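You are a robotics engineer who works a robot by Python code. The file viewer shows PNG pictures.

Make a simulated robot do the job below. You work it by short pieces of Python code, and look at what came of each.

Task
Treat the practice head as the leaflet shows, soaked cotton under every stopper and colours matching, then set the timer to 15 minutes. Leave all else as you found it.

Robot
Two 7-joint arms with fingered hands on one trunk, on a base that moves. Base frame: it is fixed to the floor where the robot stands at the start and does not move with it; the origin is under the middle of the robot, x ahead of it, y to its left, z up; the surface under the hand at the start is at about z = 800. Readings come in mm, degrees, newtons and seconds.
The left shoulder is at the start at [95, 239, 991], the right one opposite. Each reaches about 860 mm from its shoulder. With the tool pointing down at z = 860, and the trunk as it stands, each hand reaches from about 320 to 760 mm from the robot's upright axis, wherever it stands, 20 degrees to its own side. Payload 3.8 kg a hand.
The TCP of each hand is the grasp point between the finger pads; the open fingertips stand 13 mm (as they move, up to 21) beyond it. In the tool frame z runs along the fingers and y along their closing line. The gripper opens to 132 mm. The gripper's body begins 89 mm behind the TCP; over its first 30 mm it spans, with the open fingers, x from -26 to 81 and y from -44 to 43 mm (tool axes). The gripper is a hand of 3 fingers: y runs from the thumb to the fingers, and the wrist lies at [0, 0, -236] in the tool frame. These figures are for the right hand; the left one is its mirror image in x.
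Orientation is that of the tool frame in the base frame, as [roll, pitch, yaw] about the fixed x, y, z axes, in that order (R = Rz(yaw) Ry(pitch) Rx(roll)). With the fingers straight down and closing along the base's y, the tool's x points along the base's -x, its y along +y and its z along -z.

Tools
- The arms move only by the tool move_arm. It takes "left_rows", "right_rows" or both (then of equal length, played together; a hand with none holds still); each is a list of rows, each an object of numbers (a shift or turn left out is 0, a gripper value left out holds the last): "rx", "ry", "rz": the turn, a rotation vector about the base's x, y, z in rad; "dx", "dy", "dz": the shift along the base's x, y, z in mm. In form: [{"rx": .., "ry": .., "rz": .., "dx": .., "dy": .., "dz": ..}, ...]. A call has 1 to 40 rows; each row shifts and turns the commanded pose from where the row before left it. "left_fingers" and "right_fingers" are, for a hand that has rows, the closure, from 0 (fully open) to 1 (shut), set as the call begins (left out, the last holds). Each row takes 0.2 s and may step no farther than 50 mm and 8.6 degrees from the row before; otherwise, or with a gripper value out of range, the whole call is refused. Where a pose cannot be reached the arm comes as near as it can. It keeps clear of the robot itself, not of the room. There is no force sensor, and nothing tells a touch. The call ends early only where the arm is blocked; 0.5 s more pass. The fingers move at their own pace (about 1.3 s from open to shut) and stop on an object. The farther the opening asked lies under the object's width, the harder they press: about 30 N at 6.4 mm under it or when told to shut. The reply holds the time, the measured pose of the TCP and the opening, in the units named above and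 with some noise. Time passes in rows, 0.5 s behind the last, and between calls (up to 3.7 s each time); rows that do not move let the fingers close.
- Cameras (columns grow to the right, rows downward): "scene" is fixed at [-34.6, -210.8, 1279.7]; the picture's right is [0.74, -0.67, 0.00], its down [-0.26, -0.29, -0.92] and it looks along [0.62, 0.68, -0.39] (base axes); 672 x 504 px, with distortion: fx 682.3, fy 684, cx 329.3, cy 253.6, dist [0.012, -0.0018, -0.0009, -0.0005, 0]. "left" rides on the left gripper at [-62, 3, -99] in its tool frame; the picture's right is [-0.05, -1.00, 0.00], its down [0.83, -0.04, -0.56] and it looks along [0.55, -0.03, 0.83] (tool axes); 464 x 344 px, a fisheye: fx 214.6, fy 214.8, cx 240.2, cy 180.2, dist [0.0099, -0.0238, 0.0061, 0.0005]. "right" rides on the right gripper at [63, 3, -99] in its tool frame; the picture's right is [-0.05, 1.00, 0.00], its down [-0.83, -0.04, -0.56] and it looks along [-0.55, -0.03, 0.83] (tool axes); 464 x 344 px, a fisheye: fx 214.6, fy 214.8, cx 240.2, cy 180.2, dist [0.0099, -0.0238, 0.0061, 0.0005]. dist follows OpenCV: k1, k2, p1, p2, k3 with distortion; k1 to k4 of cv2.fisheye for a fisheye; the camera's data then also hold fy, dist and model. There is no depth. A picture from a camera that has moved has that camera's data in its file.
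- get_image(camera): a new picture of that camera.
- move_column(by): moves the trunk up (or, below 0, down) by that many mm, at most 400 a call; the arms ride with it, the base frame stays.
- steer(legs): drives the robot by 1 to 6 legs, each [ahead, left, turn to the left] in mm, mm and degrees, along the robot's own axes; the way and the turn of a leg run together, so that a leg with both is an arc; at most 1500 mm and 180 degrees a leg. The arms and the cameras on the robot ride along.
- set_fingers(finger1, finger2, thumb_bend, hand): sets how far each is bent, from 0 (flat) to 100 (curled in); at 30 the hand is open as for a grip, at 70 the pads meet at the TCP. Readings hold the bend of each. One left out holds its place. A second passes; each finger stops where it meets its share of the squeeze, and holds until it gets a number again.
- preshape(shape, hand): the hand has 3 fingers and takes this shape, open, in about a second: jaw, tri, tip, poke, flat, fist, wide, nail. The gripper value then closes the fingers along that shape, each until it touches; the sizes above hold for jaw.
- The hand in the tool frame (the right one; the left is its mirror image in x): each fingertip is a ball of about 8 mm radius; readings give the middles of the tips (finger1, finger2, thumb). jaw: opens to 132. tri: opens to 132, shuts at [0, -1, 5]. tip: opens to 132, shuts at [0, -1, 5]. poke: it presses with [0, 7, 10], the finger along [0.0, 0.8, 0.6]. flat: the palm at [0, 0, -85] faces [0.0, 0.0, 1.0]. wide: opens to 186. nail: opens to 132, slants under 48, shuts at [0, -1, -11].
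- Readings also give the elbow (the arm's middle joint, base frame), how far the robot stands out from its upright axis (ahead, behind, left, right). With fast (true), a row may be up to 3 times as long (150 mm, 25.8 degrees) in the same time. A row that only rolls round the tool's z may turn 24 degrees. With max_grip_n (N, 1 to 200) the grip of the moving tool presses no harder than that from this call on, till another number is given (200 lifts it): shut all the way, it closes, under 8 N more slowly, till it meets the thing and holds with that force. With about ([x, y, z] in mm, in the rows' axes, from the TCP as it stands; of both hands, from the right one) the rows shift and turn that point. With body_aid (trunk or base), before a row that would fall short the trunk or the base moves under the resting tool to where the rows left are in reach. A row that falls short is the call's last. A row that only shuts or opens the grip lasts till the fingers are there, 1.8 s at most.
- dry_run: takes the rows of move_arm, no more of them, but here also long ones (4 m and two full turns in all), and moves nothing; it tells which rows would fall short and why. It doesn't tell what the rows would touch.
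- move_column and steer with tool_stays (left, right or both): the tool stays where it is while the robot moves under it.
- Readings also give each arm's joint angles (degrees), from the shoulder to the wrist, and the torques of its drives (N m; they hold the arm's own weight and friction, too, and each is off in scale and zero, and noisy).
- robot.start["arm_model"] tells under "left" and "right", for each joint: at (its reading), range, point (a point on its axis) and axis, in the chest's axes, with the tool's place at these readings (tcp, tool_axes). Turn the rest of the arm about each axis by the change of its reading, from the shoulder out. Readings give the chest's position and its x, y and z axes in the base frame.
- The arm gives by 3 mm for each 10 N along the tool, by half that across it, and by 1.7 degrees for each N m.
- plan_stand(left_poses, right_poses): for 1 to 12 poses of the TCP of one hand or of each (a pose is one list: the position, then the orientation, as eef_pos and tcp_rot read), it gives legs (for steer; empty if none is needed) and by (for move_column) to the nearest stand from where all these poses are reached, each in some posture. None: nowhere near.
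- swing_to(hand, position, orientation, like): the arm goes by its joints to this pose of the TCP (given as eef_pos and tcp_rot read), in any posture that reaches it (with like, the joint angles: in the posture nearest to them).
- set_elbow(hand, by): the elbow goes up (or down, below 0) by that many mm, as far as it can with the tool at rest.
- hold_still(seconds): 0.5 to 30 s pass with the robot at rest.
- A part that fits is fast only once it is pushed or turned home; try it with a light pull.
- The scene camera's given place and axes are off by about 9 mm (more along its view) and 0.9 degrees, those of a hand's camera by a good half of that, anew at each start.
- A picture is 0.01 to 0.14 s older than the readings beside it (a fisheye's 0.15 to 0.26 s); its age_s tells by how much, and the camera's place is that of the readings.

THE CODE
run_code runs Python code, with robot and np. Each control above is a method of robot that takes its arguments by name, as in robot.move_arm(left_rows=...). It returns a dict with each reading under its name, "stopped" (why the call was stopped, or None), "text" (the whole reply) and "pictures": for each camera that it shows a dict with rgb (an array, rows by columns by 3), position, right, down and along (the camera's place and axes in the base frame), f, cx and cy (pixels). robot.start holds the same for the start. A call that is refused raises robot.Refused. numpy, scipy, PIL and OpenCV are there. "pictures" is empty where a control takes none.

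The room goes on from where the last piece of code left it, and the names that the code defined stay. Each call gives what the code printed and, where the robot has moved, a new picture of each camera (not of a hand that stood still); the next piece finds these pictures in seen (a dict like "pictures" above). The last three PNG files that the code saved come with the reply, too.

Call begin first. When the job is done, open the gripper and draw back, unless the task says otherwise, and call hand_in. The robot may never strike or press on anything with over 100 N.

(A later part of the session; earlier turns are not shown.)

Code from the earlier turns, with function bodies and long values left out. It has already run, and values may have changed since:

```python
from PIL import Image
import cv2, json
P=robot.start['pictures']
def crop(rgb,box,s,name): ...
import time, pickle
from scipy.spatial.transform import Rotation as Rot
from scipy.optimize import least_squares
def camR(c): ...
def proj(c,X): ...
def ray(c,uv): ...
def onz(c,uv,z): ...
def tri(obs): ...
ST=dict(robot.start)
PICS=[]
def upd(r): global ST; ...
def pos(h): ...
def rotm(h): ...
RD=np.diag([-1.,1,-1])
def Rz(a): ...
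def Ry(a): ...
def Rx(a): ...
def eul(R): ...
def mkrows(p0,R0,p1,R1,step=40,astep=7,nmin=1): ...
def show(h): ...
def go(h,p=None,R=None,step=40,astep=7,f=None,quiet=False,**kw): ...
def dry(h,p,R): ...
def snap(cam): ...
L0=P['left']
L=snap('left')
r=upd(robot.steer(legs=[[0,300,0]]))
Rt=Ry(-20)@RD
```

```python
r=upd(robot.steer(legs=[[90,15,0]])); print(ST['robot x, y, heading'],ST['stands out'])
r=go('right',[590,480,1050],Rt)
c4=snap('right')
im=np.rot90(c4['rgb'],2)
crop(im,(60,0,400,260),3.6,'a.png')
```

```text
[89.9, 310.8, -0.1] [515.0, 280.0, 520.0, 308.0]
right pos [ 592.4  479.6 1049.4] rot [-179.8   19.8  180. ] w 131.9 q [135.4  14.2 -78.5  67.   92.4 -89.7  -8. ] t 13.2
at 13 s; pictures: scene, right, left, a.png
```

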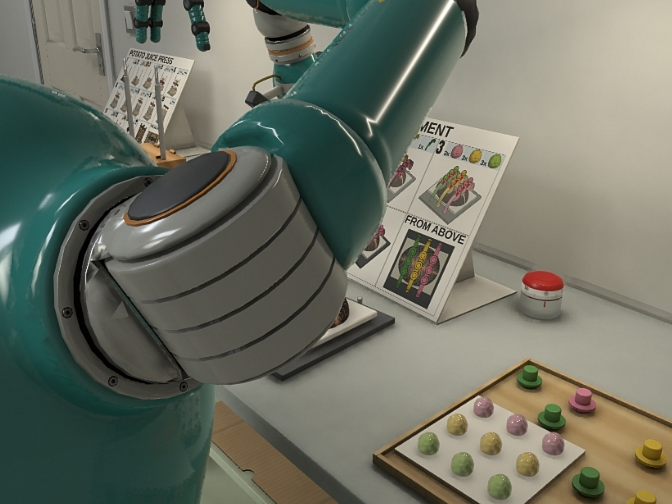

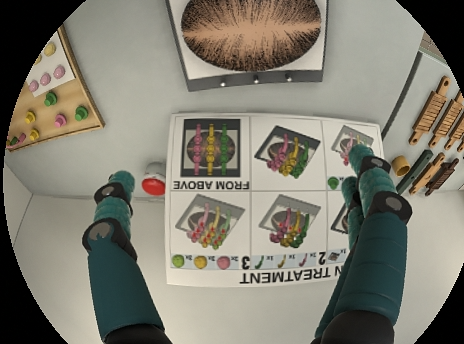

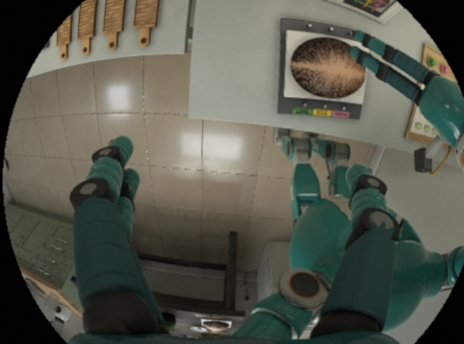

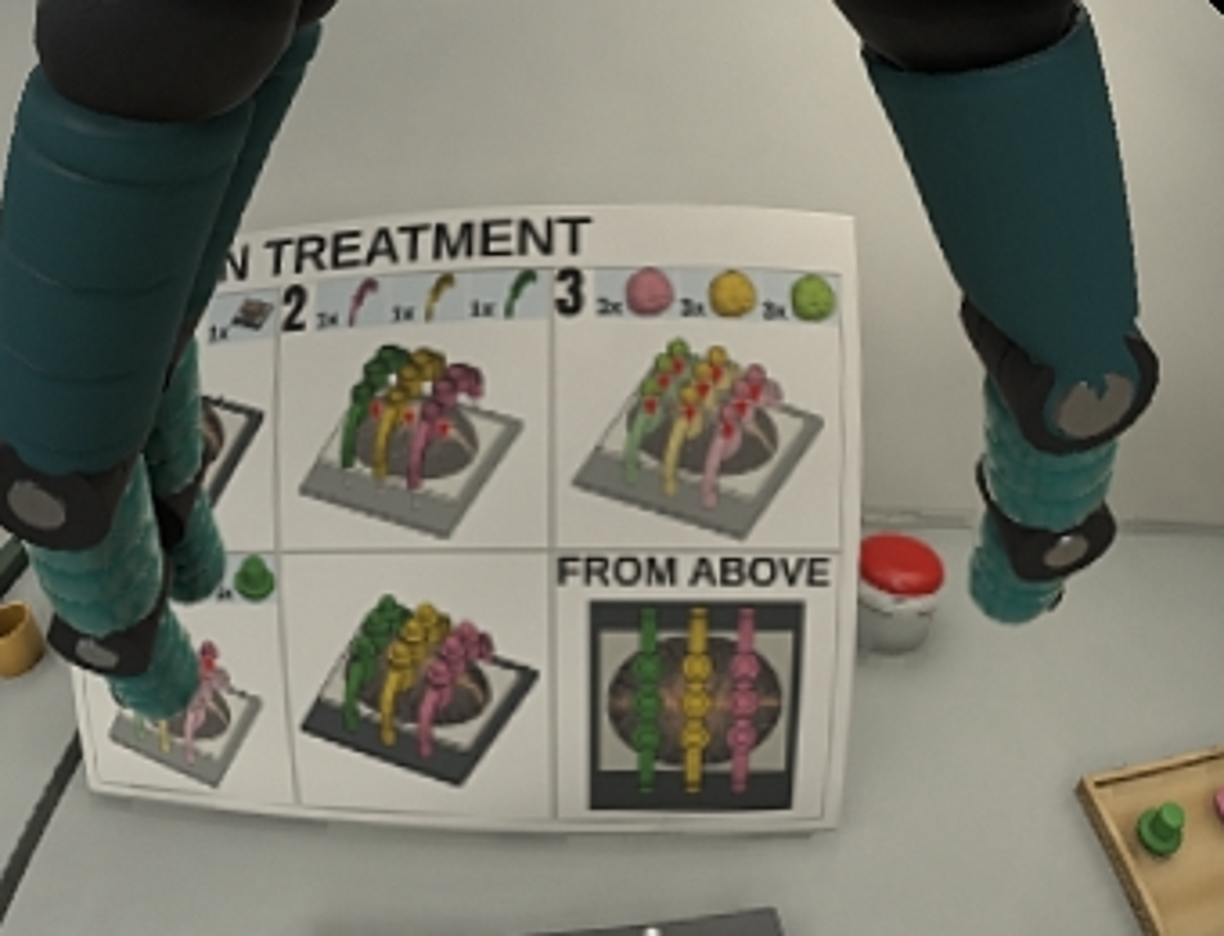

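```python
def snap(cam,n=1,wait=True):
    ps=[];Rs=[]
    if wait: upd(robot.hold_still(seconds=0.5))
    for i in range(n):
        r=robot.get_image(camera=cam); c=r['pictures'][cam]
        if cam!='scene':
            if cam+'_eef_pos' in r: upd(r)
            ps.append(pos(cam)); Rs.append(rotm(cam))
    if cam!='scene':
        c['tcp']=np.mean(ps,0); c['R']=Rot.from_matrix(np.array(Rs)).mean().as_matrix(); c['q']=ST[cam+'_joint angles']
    c['cam']=cam; PICS.append(c); return c
r=go('right',[470,465,980],RD)
r=robot.get_image(camera='right'); print(r.keys())
for i in range(5):
    r=upd(robot.hold_still(seconds=0.5)); print(r['right_eef_pos'],r['right_tcp_rot'])
    c=robot.get_image(camera='right')['pictures']['right']; print('   ',c['position'],c['along']*100)
c=snap('right'); crop(c['rgb'],(80,0,400,260),3.6,'a.png')
```

```text
right pos [467.2 465.3 980.2] rot [-180.     0.2  179.8] w 131.9 q [125.7  16.4 -73.3  84.6 102.2 -91.3   5.7] t 14.5
dict_keys(['stopped', 'text', 'taken', 'pictures'])
[467.6, 465.2, 980.3] [-180.0, 0.1, 179.8]
    [ 405.6  468.  1080.5] [ 55.66  -3.04 -83.01]
[467.6, 465.3, 980.3] [-180.0, 0.2, 179.8]
    [ 405.6  468.1 1080.5] [ 55.69  -3.03 -83.  ]
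[467.6, 465.3, 980.3] [-180.0, 0.2, 179.8]
    [ 405.6  468.1 1080.5] [ 55.7   -3.02 -82.99]
[467.6, 465.3, 980.3] [-180.0, 0.2, 179.8]
    [ 405.6  468.  1080.5] [ 55.7   -3.02 -82.99]
[467.7, 465.3, 980.3] [-180.0, 0.2, 179.8]
    [ 405.6  468.  1080.5] [ 55.7   -3.02 -82.99]
at 18 s; pictures: scene, right, a.png
```

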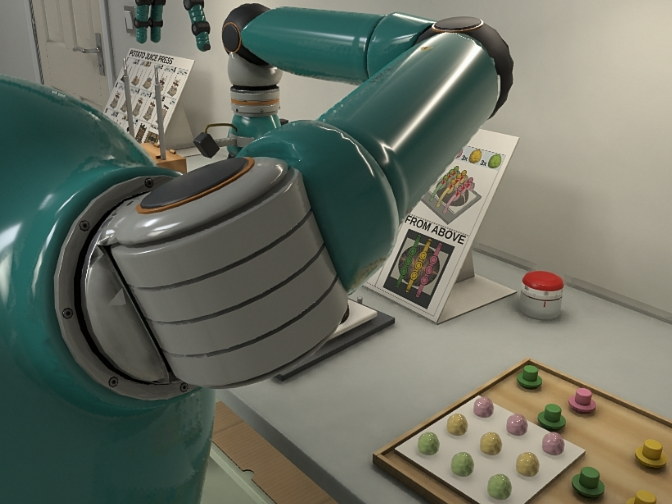

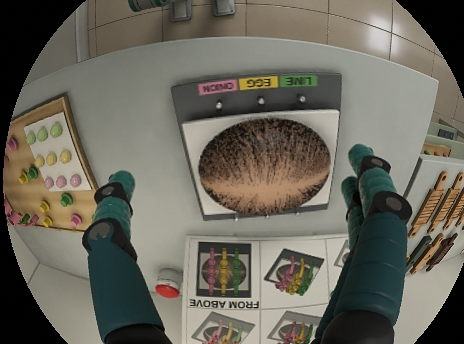

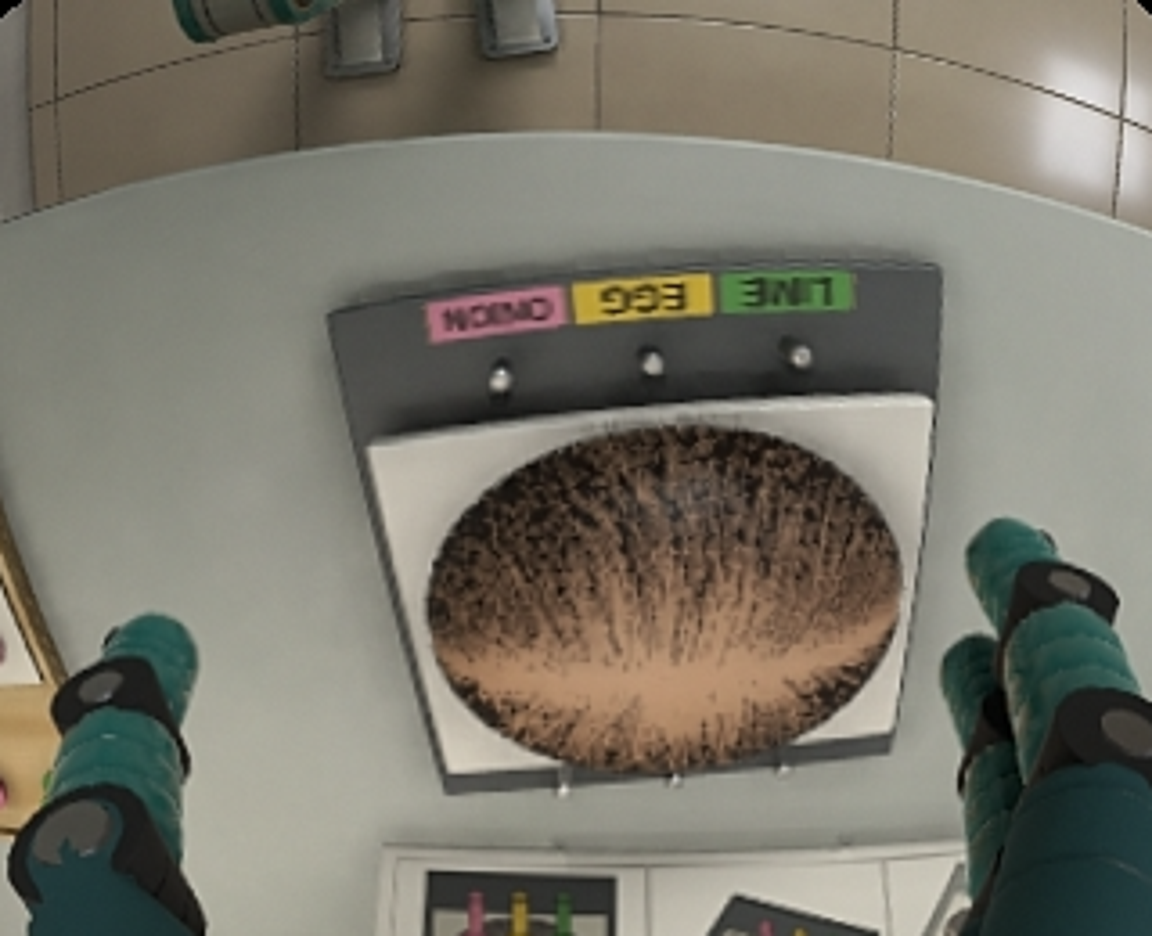

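```python
CAL=[c]
go('left',[420,780,1150],RD)
views=[([500,420,950],Rz(40)@RD),([520,430,960],Rz(85)@RD),([560,440,950],Rz(30)@RD),([600,460,960],RD),([540,480,950],Rz(-45)@RD),([520,470,960],Rz(-85)@RD),([450,470,930],Ry(-25)@RD),([470,420,930],Rx(25)@RD),([430,440,900],RD),([480,380,1030],Rx(10)@Ry(-10)@RD)]
for p,R in views:
    r=go('right',p,R)
    if r['stopped']: break
    CAL.append(snap('right'))
def sheet(cs,name,cols=3,s=1.0):
    ims=[np.asarray(c['rgb'] if isinstance(c,dict) else c).astype(np.uint8) for c in cs]
    while len(ims)%cols: ims.append(np.zeros_like(ims[0]))
    im=np.vstack([np.hstack(ims[i:i+cols]) for i in range(0,len(ims),cols)])
    im=Image.fromarray(im); im.resize((int(im.width*s),int(im.height*s)),Image.BICUBIC).save(name)
sheet(CAL,'a.png')
```

```text
left pos [ 418.7  778.8 1150.1] rot [-179.9    0.1  179.8] w 131.8 q [ 63.8 128.5 -23.8 101.3 -53.3 104.3 -77.1] t 18.9
right pos [500.6 420.6 950.9] rot [ 179.7    0.1 -139.5] w 131.9 q [118.2  22.6 -73.5  88.8  97.5 -90.9 -38.8] t 20.6
right pos [520.6 429.3 958.3] rot [179.9  -0.1 -94.8] w 131.9 q [118.3  20.2 -71.8  81.9  96.5 -93.5 -87.8] t 22.9
right pos [559.4 440.2 950.2] rot [-179.6   -0.1 -150.2] w 131.9 q [119.5  16.6 -74.5  70.2  96.7 -92.1 -40.6] t 25.3
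right pos [598.9 459.5 958.9] rot [ 179.8   -0.4 -179.8] w 131.9 q [122.1   9.8 -75.5  51.5  98.1 -92.5 -22.5] t 27.2
right pos [540.3 479.2 950.1] rot [-179.9    0.3  134.8] w 131.9 q [122.3  10.3 -76.6  64.8  98.9 -90.2  35.6] t 29.5
right pos [519.1 470.6 961.3] rot [179.9   0.1  95. ] w 131.9 q [124.6  13.9 -77.6  72.3 101.9 -89.2  79.8] t 31.6
right pos [451.2 470.6 928.9] rot [-179.8   25.   179.9] w 131.9 q [130.6  11.  -85.7 101.9  81.1 -85.1  30.1] t 35.1
right pos [470.3 421.3 931.6] rot [154.6   0.1 180. ] w 131.9 q [110.   38.8 -75.3 112.8  89.8 -62.4   8.6] t 37.2
right pos [430.3 439.9 898.7] rot [-179.9   -0.3 -179.9] w 131.9 q [120.3  18.2 -82.1  97.8  97.6 -81.1  14.1] t 38.9
right pos [ 477.5  379.8 1031.3] rot [170.   10.  178.3] w 131.9 q [126.4  39.4 -72.5 111.4  98.9 -81.9  12.1] t 40.6
at 41 s; pictures: scene, right, left, a.png
```

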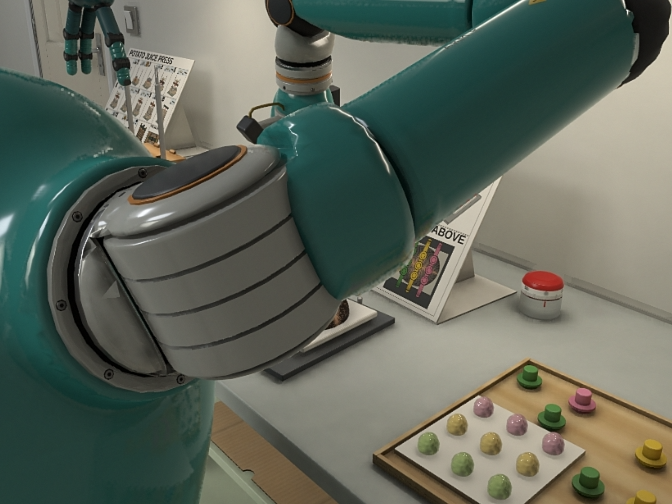

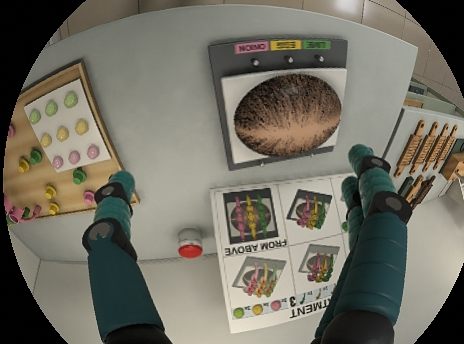

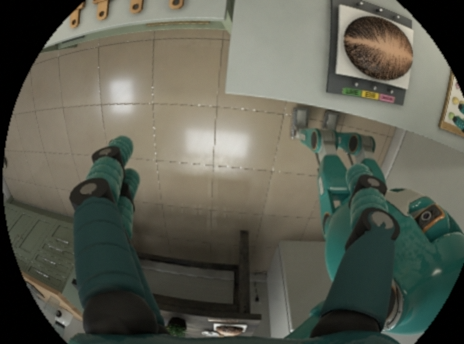

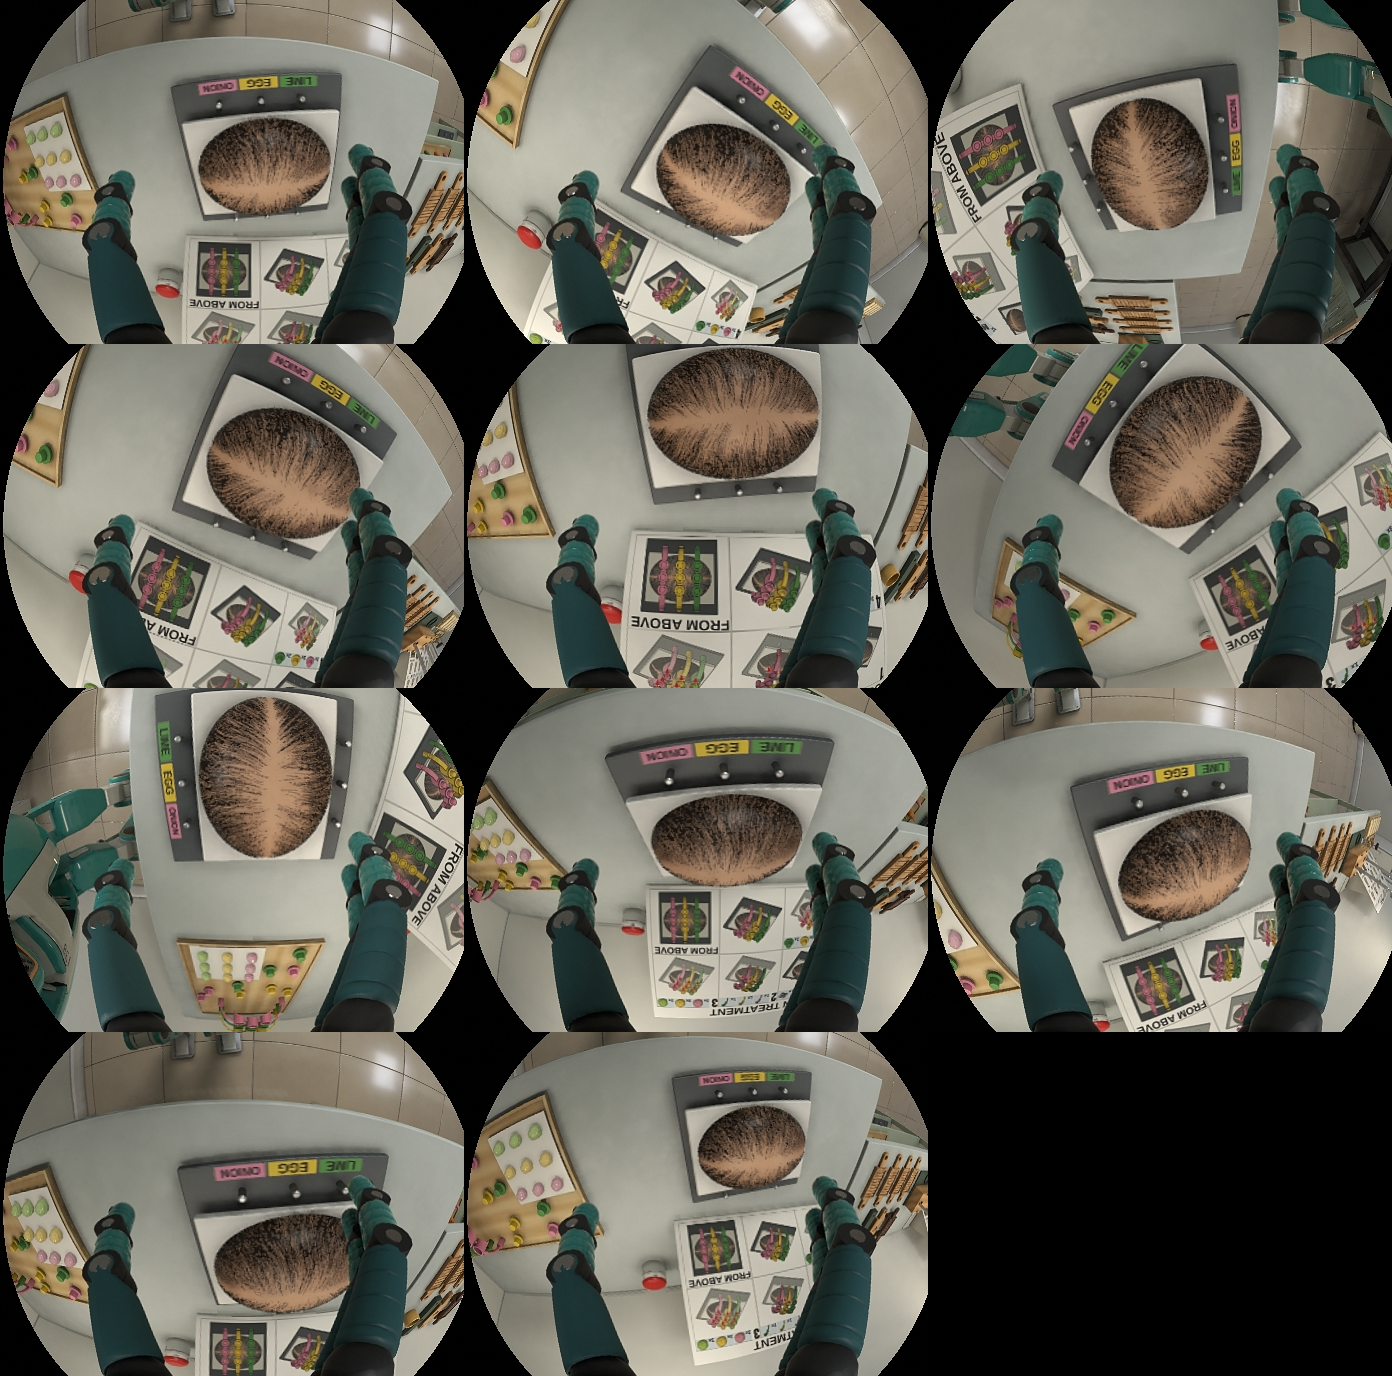

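```python
def fingermask(cs):
    st=np.array([c['rgb'] for c in cs]).astype(float)
    m=st.std(0).mean(2)<14
    m=cv2.dilate(cv2.morphologyEx(m.astype(np.uint8),cv2.MORPH_OPEN,np.ones((3,3))),np.ones((15,15)))
    return 1-m
sift=cv2.SIFT_create(contrastThreshold=0.02)
def feats(c,mask):
    g=cv2.cvtColor(np.asarray(c['rgb']).astype(np.uint8),cv2.COLOR_RGB2GRAY)
    g=cv2.resize(g,None,fx=2,fy=2,interpolation=cv2.INTER_CUBIC)
    k,d=sift.detectAndCompute(g,cv2.resize(mask*255,None,fx=2,fy=2,interpolation=cv2.INTER_NEAREST))
    uv=(np.array([p.pt for p in k])-0.25+0.5)/2-0.5
    return uv,d
def adj(c,x):
    # x: shift in camera axes (3), rotvec in camera axes (3, rad)
    R=camR(c); R2=R@Rot.from_rotvec(x[3:6]).as_matrix()
    d=dict(c); d['position']=c['position']+R@x[:3]; d['right'],d['down'],d['along']=R2.T; return d
def pairres(ca,ua,cb,ub):
    ra=ray(ca,ua); rb=ray(cb,ub); b=cb['position']-ca['position']
    n=np.cross(ra,rb); nn=np.linalg.norm(n,axis=1)
    ta=np.einsum('ij,ij->i',np.cross(b,rb),n)/nn**2; tb=np.einsum('ij,ij->i',np.cross(b,ra),n)/nn**2
    dist=n@b/nn
    return dist/np.sqrt(ta**2+tb**2)*214.6, ca['position']+ra*ta[:,None], ta,tb
def matchall(cs,mask,x0=np.zeros(6),tol=10):
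    F=[feats(c,mask) for c in cs]; M=[]
    bf=cv2.BFMatcher()
    for i in range(len(cs)):
        for j in range(i+1,len(cs)):
            m=[a for a,b in bf.knnMatch(F[i][1],F[j][1],k=2) if a.distance<0.72*b.distance]
            if len(m)<5: continue
            ua=F[i][0][[a.queryIdx for a in m]]; ub=F[j][0][[a.trainIdx for a in m]]
            e,X,ta,tb=pairres(adj(cs[i],x0),ua,adj(cs[j],x0),ub)
            ok=(abs(e)<tol)&(ta>60)&(tb>60)&(X[:,2]>770)&(ta<700)
            if ok.sum()>3: M.append((i,j,ua[ok],ub[ok],np.array([a.queryIdx for a in m])[ok],np.array([a.trainIdx for a in m])[ok]))
    return F,M
def tracks(F,M):
    par={}
    def f(a):
        while par.setdefault(a,a)!=a: a=par[a]
        return a
    for i,j,ua,ub,ia,ib in M:
        for a,b in zip(ua,ub): par[f((i,round(a[0],2),round(a[1],2)))]=f((j,round(b[0],2),round(b[1],2)))
    G={}
    for k in list(par): G.setdefault(f(k),[]).append(k)
    return [g for g in G.values() if len(g)>=3 and len(set(k[0] for k in g))==len(g)]
def mkobs(T):
    O=np.array([(t,k[0],k[1],k[2]) for t,g in enumerate(T) for k in g]); return O[:,0].astype(int),O[:,1].astype(int),O[:,2:]
def barez(cams,ti,ci,uv,retX=False):
    n=ti.max()+1; A=np.zeros((n,3,3)); b=np.zeros((n,3))
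    for k,c in enumerate(cams):
        s=ci==k
        if not s.any(): continue
        r=ray(c,uv[s]); Mm=np.eye(3)-r[:,:,None]*r[:,None,:]
        np.add.at(A,ti[s],Mm); np.add.at(b,ti[s],Mm@c['position'])
    X=np.linalg.solve(A+1e-9*np.eye(3),b[:,:,None])[:,:,0]; e=np.zeros_like(uv)
    for k,c in enumerate(cams):
        s=ci==k
        if s.any(): e[s]=proj(c,X[ti[s]])-uv[s]
    return (e,X) if retX else e
maskR=fingermask(CAL)
F,M=matchall(CAL,maskR); T=tracks(F,M); ti,ci,uv=mkobs(T); print(len(T),len(ti),np.bincount(ci))
sc=np.array([1,1,1,.005,.005,.005])
fun=lambda x: barez([adj(c,x*sc) for c in CAL],ti,ci,uv).ravel()
print('before',np.median(abs(fun(np.zeros(6)))))
s=least_squares(fun,np.zeros(6),loss='cauchy',f_scale=0.5)
xR=s.x*sc; print(xR[:3],np.degrees(xR[3:]),np.median(abs(s.fun)))
e=s.fun.reshape(-1,2)
for k in range(len(CAL)): print(k,np.median(e[ci==k],0),np.median(abs(e[ci==k])))
```

```text
619 2870 [339 262 228 306 239 256 200 313 294 175 258]
before 0.7984226887444947
[ 1.   -3.21 -1.69] [ 0.28  0.53 -0.26] 0.3165041160671791
0 [ 0.25 -0.34] 0.3233235262925689
1 [-0.07 -0.09] 0.22789863126227772
2 [-0.24  0.33] 0.36039164653678313
3 [ 0.31 -0.38] 0.396262483980621
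4 [-0.39 -0.11] 0.35098888308188236
5 [-0.03  0.08] 0.24292867510516736
6 [-0.01 -0.11] 0.21258616537936348
7 [0.59 0.34] 0.48201777441607874
8 [-0.03  0.04] 0.17003904075107812
9 [-0.75  0.24] 0.5120080842747257
10 [-0.37  0.2 ] 0.33375998185098865
at 41 s; pictures: none, as the robot has not moved
```

```python
def ba(cs,ti,ci,uv,x0,fixhe=False,sp=0.5,sa=0.12,intr=False,nfix=0):
    n=len(cs)
    def cams(x):
        he=x0 if fixhe else x0+x[:6]*sc
        out=[]
        for k,c in enumerate(cs):
            d=adj(c,he)
            if intr: d['f']=c['f']+x[6]; d['fy']=c['fy']+x[6]; d['cx']=c['cx']+x[7]; d['cy']=c['cy']+x[8]
            out.append(adj(d,x[9+6*k:15+6*k]*np.r_[[sp]*3,[np.radians(sa)]*3]))
        return out
    def fun(x):
        e=barez(cams(x),ti,ci,uv).ravel()/0.3
        e=np.sign(e)*np.sqrt(np.log1p(e*e))*0.7
        return np.r_[e,x[:6]*0.05,x[6:9]*0.3,x[9:]]
    s=least_squares(fun,np.zeros(9+6*n),max_nfev=25)
    cc=cams(s.x); e,X=barez(cc,ti,ci,uv,True)
    print('he',x0[:3]+s.x[:3],np.degrees(x0[3:]+s.x[3:6]*.005),'intr',s.x[6:9],'med',np.median(abs(e)))
    return cc,(x0+s.x[:6]*sc),s.x[9:].reshape(-1,6),X
t=time.time()
cc,xR2,pv,X=ba(CAL,ti,ci,uv,xR,intr=True); print(time.time()-t)
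cc,xR2,pv,X=ba(CAL,ti,ci,uv,xR); print(pv*np.r_[[.5]*3,[.12]*3])
def ortho(c,xr,yr,z,s=4):
    # image: up=+x, left=+y
    xs=np.arange(xr[1],xr[0],-1/s); ys=np.arange(yr[1],yr[0],-1/s)
    XX,YY=np.meshgrid(xs,ys,indexing='ij')
    u=proj(c,np.stack([XX.ravel(),YY.ravel(),np.full(XX.size,z)],1)).astype(np.float32).reshape(*XX.shape,2)
    return cv2.remap(np.asarray(c['rgb']).astype(np.uint8),u[...,0],u[...,1],cv2.INTER_CUBIC)
m=(X[:,0]<430)&(X[:,0]>380)&(X[:,1]>380)&(X[:,1]<560); print('label z',np.median(X[m,2]),m.sum())
m=(X[:,0]<600)&(X[:,0]>440)&(X[:,1]>380)&(X[:,1]<560); print('head top',np.percentile(X[m,2],[5,50,95,99]))
zl=np.median(X[(X[:,0]<430)&(X[:,0]>380)&(X[:,1]>380)&(X[:,1]<560),2])
sheet([ortho(cc[k],(385,655),(345,595),zl+14,2) for k in (0,2,4,6,9,5)],'a.png')
```

```text
he [ 1.09 -3.51 -2.62] [ 0.11  0.64 -0.06] intr [0.34 0.52 0.33] med 0.12379300914552971
16.5418598651886
he [ 0.96 -3.57 -2.46] [ 0.18  0.52 -0.06] intr [-0.  0.  0.] med 0.12491960843749439
[[ 0.2  -0.56 -0.01  0.05  0.07 -0.07]
 [-0.25  0.14  0.72  0.03  0.05 -0.07]
 [ 0.11  0.68 -0.76 -0.08 -0.04 -0.  ]
 [ 0.35 -0.57 -0.86  0.05  0.07  0.06]
 [-0.27 -0.04  0.11  0.   -0.04  0.07]
 [ 0.35  0.03  0.39  0.01 -0.08  0.01]
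 [-0.09 -0.32  0.06  0.01 -0.06  0.01]
 [ 0.27  0.22  0.24 -0.06  0.15 -0.03]
 [-0.05  0.17  0.33  0.03  0.08 -0.01]
 [-0.17  0.18  0.22  0.   -0.12  0.01]
 [-0.44  0.06 -0.44 -0.04 -0.07  0.02]]
label z 812.4227969036777 3
head top [ 811.67  819.98  962.74 1020.93]
at 41 s; pictures: a.png
```

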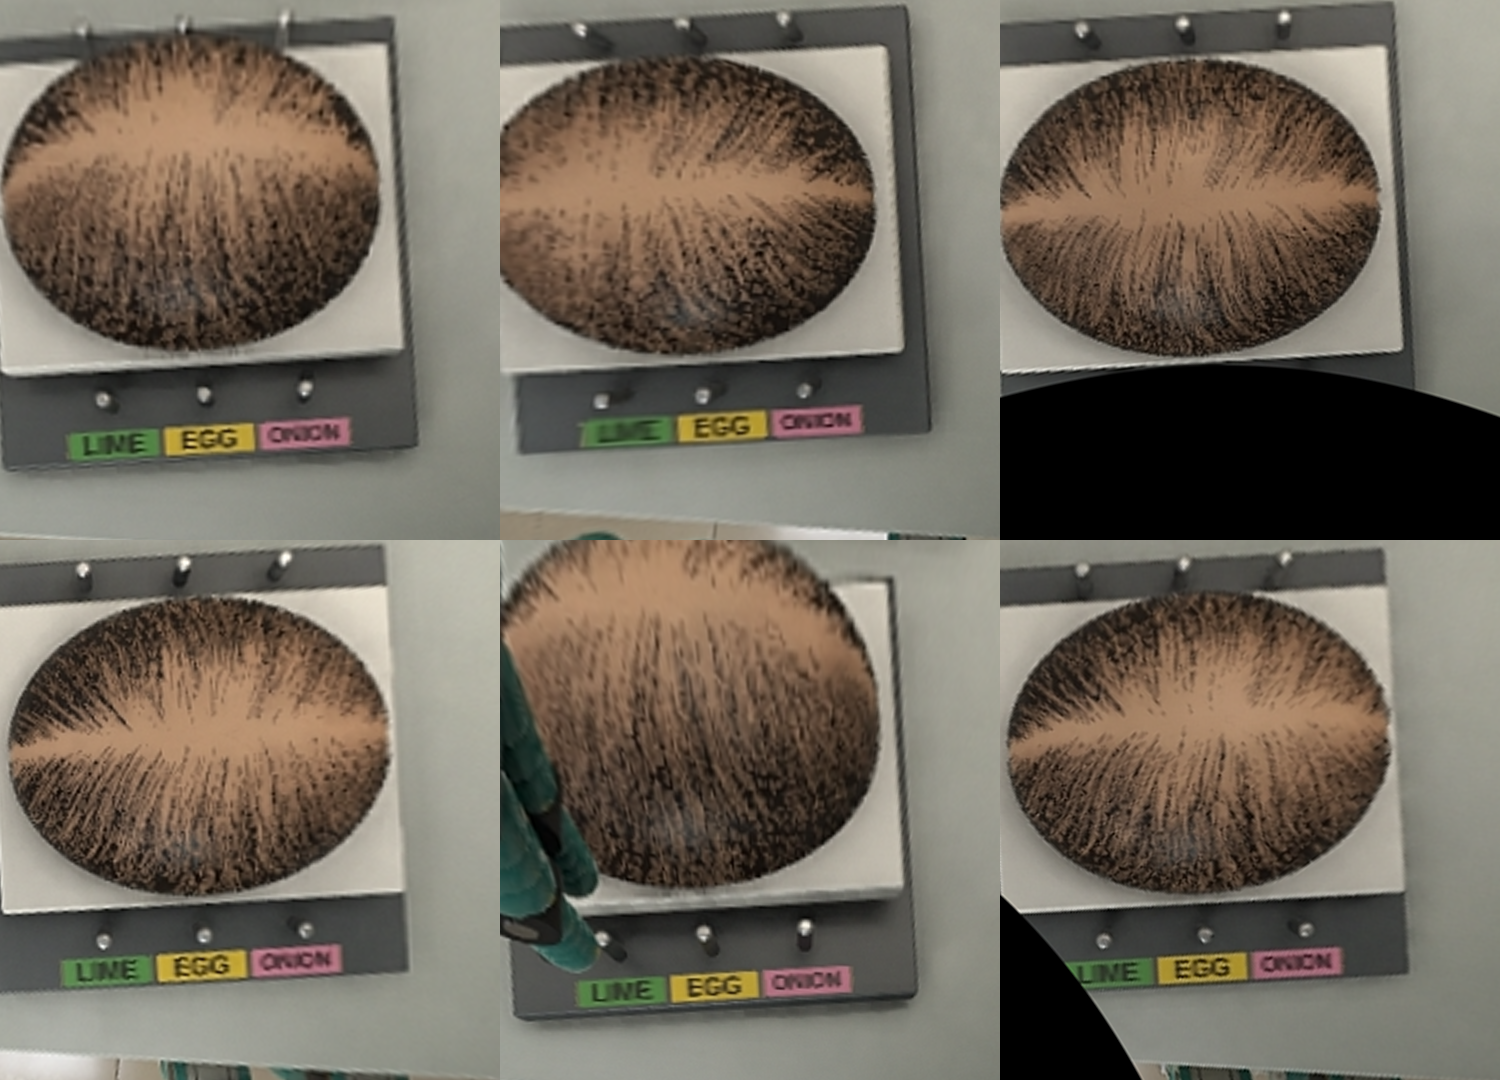

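```python
HE={'right':xR2,'left':np.zeros(6)}
def cal(c): return adj(c,HE[c['cam']])
PEG={'g0':[455,543.5],'y0':[457.5,492.7],'p0':[460.3,442.3],'g1':[639.5,553.6],'y1':[642.5,503],'p1':[645.5,452.5]}
def patch(c,p,z,h=12,s=6,circ=(4,)):
    im=ortho(c,(p[0]-h,p[0]+h),(p[1]-h,p[1]+h),z,s).copy()[:2*h*s,:2*h*s]
    im=np.clip(im*1.3,0,255).astype(np.uint8)
    for r_ in circ:
        for a in range(0,360,20): cv2.circle(im,(int(round(h*s+r_*s*np.cos(np.radians(a)))),int(round(h*s+r_*s*np.sin(np.radians(a))))),1,(255,0,0),-1)
    return im
sheet([patch(c,PEG[k],826,h=12,s=5) for k in PEG for c in cc],'a.png',cols=11)
# side view of the front pegs
crop(np.rot90(CAL[7]['rgb'],2),(80,200,340,310),5,'b.png')
```

```text
at 41 s; pictures: a.png, b.png
```

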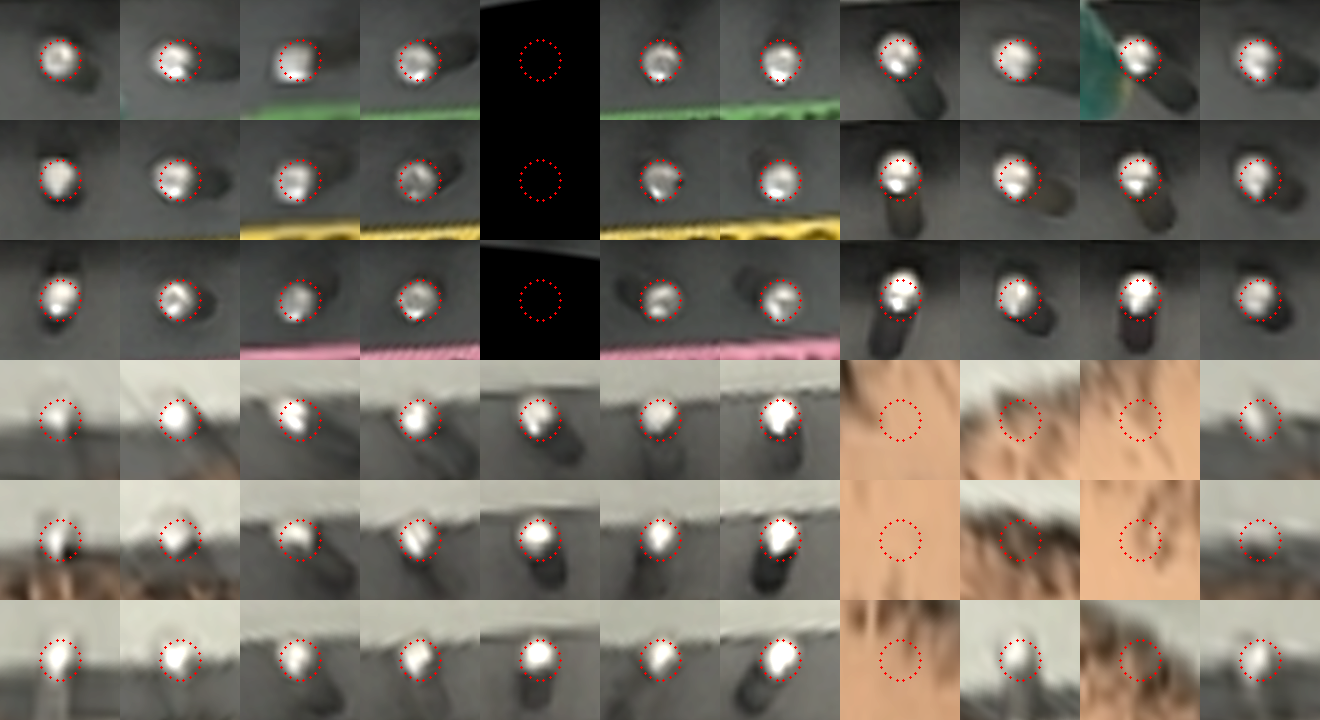

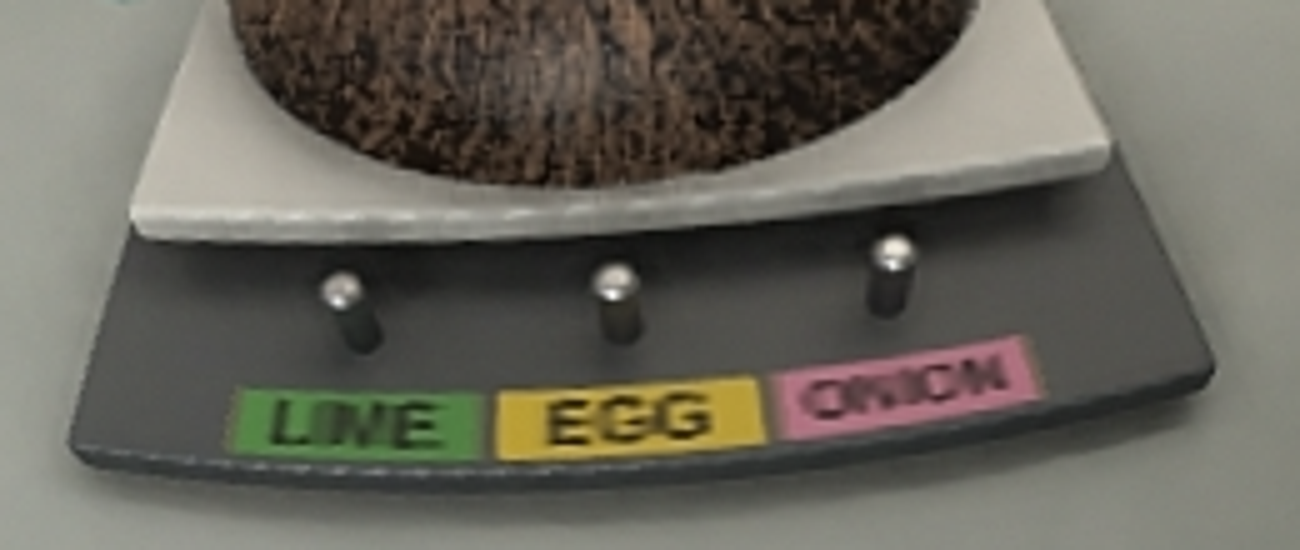

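```python
def blob(c,p,z,h=6,s=6):
    im=ortho(c,(p[0]-h,p[0]+h),(p[1]-h,p[1]+h),z,s).astype(float).mean(2)
    w=(im>0.5*(np.percentile(im,20)+np.percentile(im,85))).astype(float)
    i,j=np.nonzero(w); q=np.array([p[0]+h-i.mean()/s,p[1]+h-j.mean()/s,z]); return proj(c,q)[0]
for k in PEG:
    vs=[0,1,2,3,5,6,7,8,10] if k[1]=='0' else [2,3,4,6]
    X_,e=tri([(cc[v],blob(cc[v],PEG[k],827)) for v in vs]); print(k,X_,np.abs(e).max())
def elb(h='right'): print('elbow',ST[h+'_elbow'],'right-most y',ST['robot x, y, heading'][1]-ST['stands out'][3])
go('right',[520,100,1000],RD); elb()
T1=snap('right')
go('right',[550,-50,1000],RD); elb()
T2=snap('right')
```

```text
g0 [454.78 543.4  828.18] 0.2
y0 [457.71 493.08 828.13] 0.2
p0 [460.49 442.77 828.34] 0.3
g1 [641.03 553.86 827.76] 0.5
y1 [644.45 503.53 827.39] 0.5
p1 [647.09 452.99 827.66] 0.5
right pos [519.   98.  999.4] rot [179.8  -0.4 179.8] w 131.9 q [112.9  78.8 -72.8 117.4 107.7 -92.2 -25.1] t 43.1
elbow [366.8, -158.1, 1219.6] right-most y -225.2
right pos [553.6 -47.3 998.5] rot [ 179.8    0.  -179.7] w 131.9 q [108.6  93.4 -76.2 105.4 106.  -92.1 -53.1] t 44.8
elbow [300.0, -206.0, 1214.6] right-most y -279.2
at 45 s; pictures: scene, right
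```

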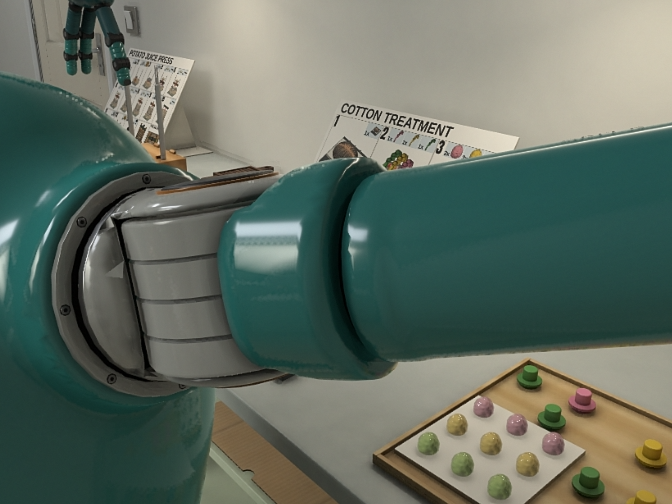

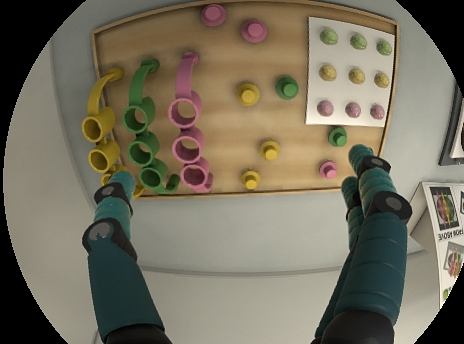

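```python
go('right',[600,-140,960],RD); elb()
B=[snap('right')]
go('right',[600,-60,950],Rz(-45)@RD); elb()
B.append(snap('right'))
go('right',[600,-40,900],Rx(-15)@Rz(-90)@RD); elb()
B.append(snap('right'))
crop(B[0]['rgb'],(90,0,370,250),4,'a.png')
crop(np.rot90(B[2]['rgb'],2),(70,60,380,290),4,'b.png')
```

```text
right pos [ 599.3 -143.2  961.5] rot [ 179.8    0.  -179.7] w 131.9 q [101.2  91.9 -77.3  86.5 102.8 -88.7 -72.4] t 46.3
elbow [307.5, -206.4, 1197.5] right-most y -275.2
right pos [600.5 -57.2 950.5] rot [-179.7   -0.1  135.2] w 131.9 q [102.   85.8 -77.2  95.  101.4 -87.4 -13. ] t 48.6
elbow [335.6, -189.8, 1197.3] right-most y -264.2
right pos [598.8 -40.2 901.6] rot [179.4  15.   89.7] w 131.9 q [105.   78.5 -85.1 101.9  87.7 -89.6  46.8] t 50.9
elbow [370.8, -164.5, 1183.5] right-most y -242.2
at 51 s; pictures: scene, right, a.png, b.png
```

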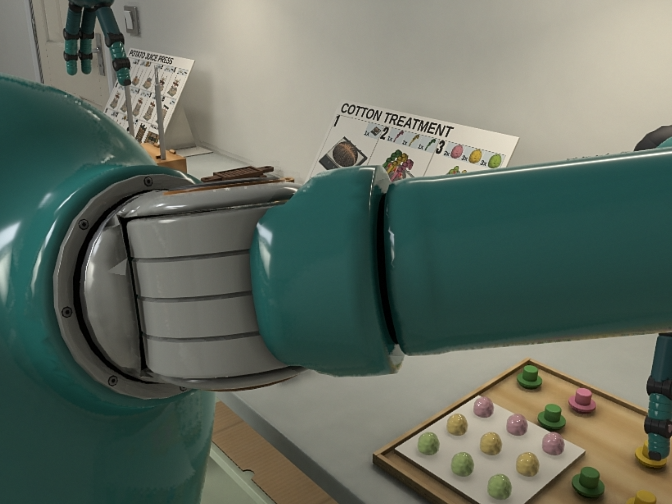

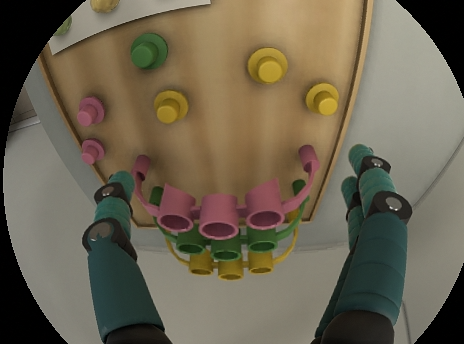

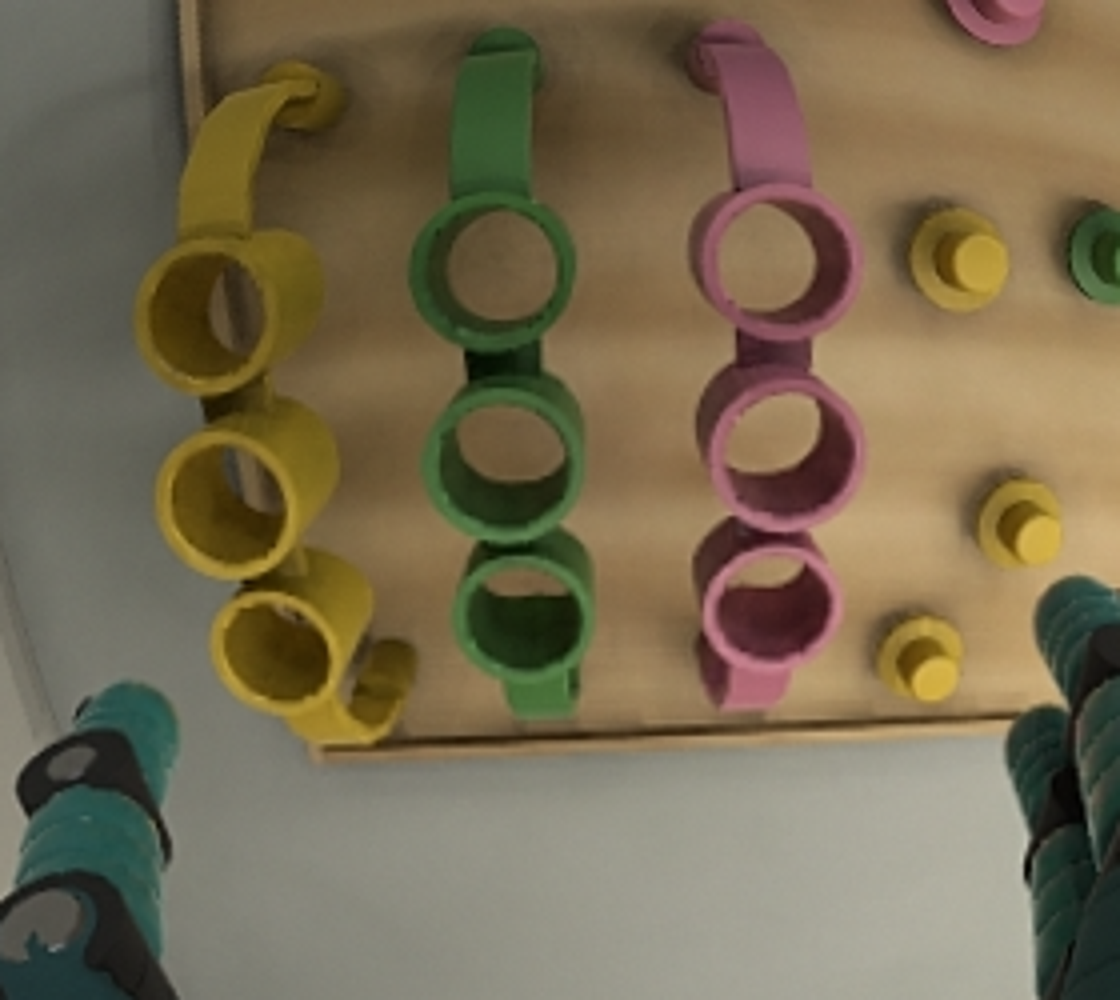

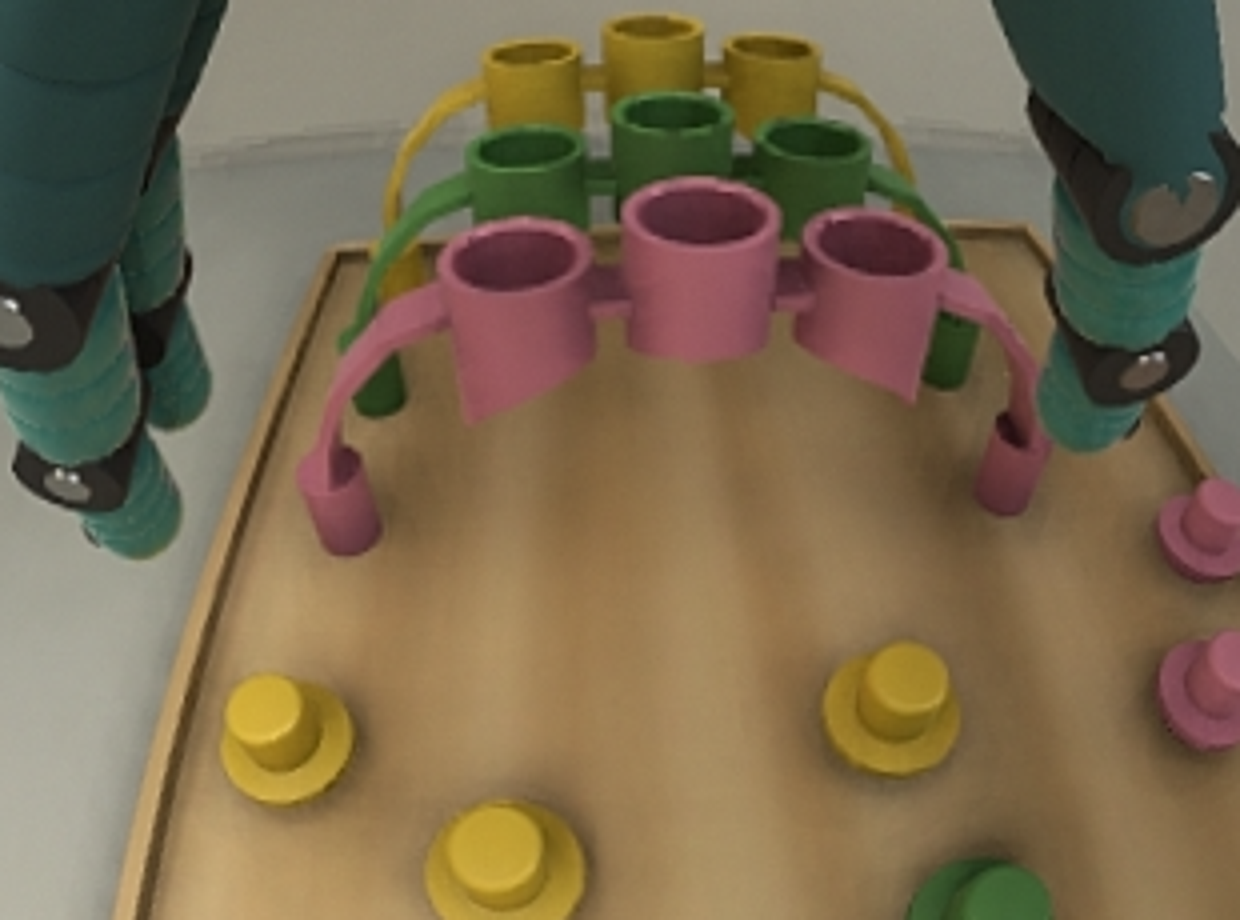

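```python
def samp(c,X,gray=True):
    if 'fl' not in c: c['fl']=np.asarray(c['rgb']).astype(np.float32)
    u=proj(c,X)
    from scipy.ndimage import map_coordinates
    if gray:
        if 'gr' not in c: c['gr']=c['fl'].mean(2)
        return map_coordinates(c['gr'],[u[:,1],u[:,0]],order=1,mode='nearest')
    return np.stack([map_coordinates(c['fl'][...,k],[u[:,1],u[:,0]],order=1,mode='nearest') for k in range(3)],1)
AA=np.radians(np.arange(0,360,6)); CIR=np.stack([np.cos(AA),np.sin(AA),0*AA],1)
def draw(c,curves,box,s,rot=False,gain=1.0):
    im=Image.fromarray(np.clip(np.asarray(c['rgb'])*gain,0,255).astype(np.uint8)).crop(box); im=np.array(im.resize((int(im.width*s),int(im.height*s)),Image.BICUBIC))
    for i,X in enumerate(curves):
        col=[(255,0,0),(0,0,255),(255,255,255),(0,255,255)][0 if not isinstance(X,tuple) else X[1]]
        if isinstance(X,tuple): X=X[0]
        for u in proj(c,X): 
            cv2.circle(im,(int(round((u[0]+.5-box[0])*s-.5)),int(round((u[1]+.5-box[1])*s-.5))),1,col,-1)
    return np.rot90(im,2).copy() if rot else im
def save(im,name): Image.fromarray(np.asarray(im).astype(np.uint8)).save(name)
Bc=[cal(c) for c in B+[T2]]
def px(box,s,x,y): return np.array([box[0]+(x+.5)/s-.5,box[1]+(y+.5)/s-.5])
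def pxr(box,s,x,y):
    u=px(box,s,x,y); return np.array([463-u[0],343-u[1]])
b0=(90,0,370,250); b2=(70,60,380,290)
obs={'p':[((783,262),(877,245)),((788,455),(701,217)),((774,608),(516,258))],'g':[((493,272),(812,141)),((503,465),(673,117)),((521,615),(526,151))],'y':[((207,315),(772,48)),((228,505),(654,28)),((275,653),(532,55))]}
CUP0={}
for k in obs:
    for i,(a,b) in enumerate(obs[k]):
        X_,e=tri([(Bc[0],px(b0,4,*a)),(Bc[2],pxr(b2,4,*b))]); CUP0[k,i]=X_; print(k,i,X_,e)
cur=[CUP0[k]+CIR*r_ for k in CUP0 for r_ in (13,16)]
save(draw(Bc[0],cur,b0,4),'a.png')
save(draw(Bc[1],cur,(100,40,380,290),4),'b.png')
```

```text
p 0 [ 541.88 -101.98  889.45] [[-0.1, 0.4], [-0.4, -0.1]]
p 1 [ 580.1  -101.99  896.59] [[-0.2, 0.7], [-0.7, -0.2]]
p 2 [ 618.04 -101.92  888.7 ] [[-0.1, 0.7], [-0.7, -0.3]]
g 0 [ 542.34 -157.61  889.16] [[-0.3, 1.0], [-0.7, -0.2]]
g 1 [ 579.98 -158.15  896.04] [[-0.1, 0.7], [-0.5, -0.2]]
g 2 [ 618.09 -158.77  887.46] [[-0.1, 1.2], [-0.9, -0.4]]
y 0 [ 542.01 -213.53  897.79] [[-0.2, 1.2], [-0.8, -0.2]]
y 1 [ 579.98 -213.67  904.49] [[-0.1, 0.9], [-0.6, -0.2]]
y 2 [ 618.45 -214.95  896.66] [[-0.0, 0.8], [-0.5, -0.2]]
at 51 s; pictures: a.png, b.png
```

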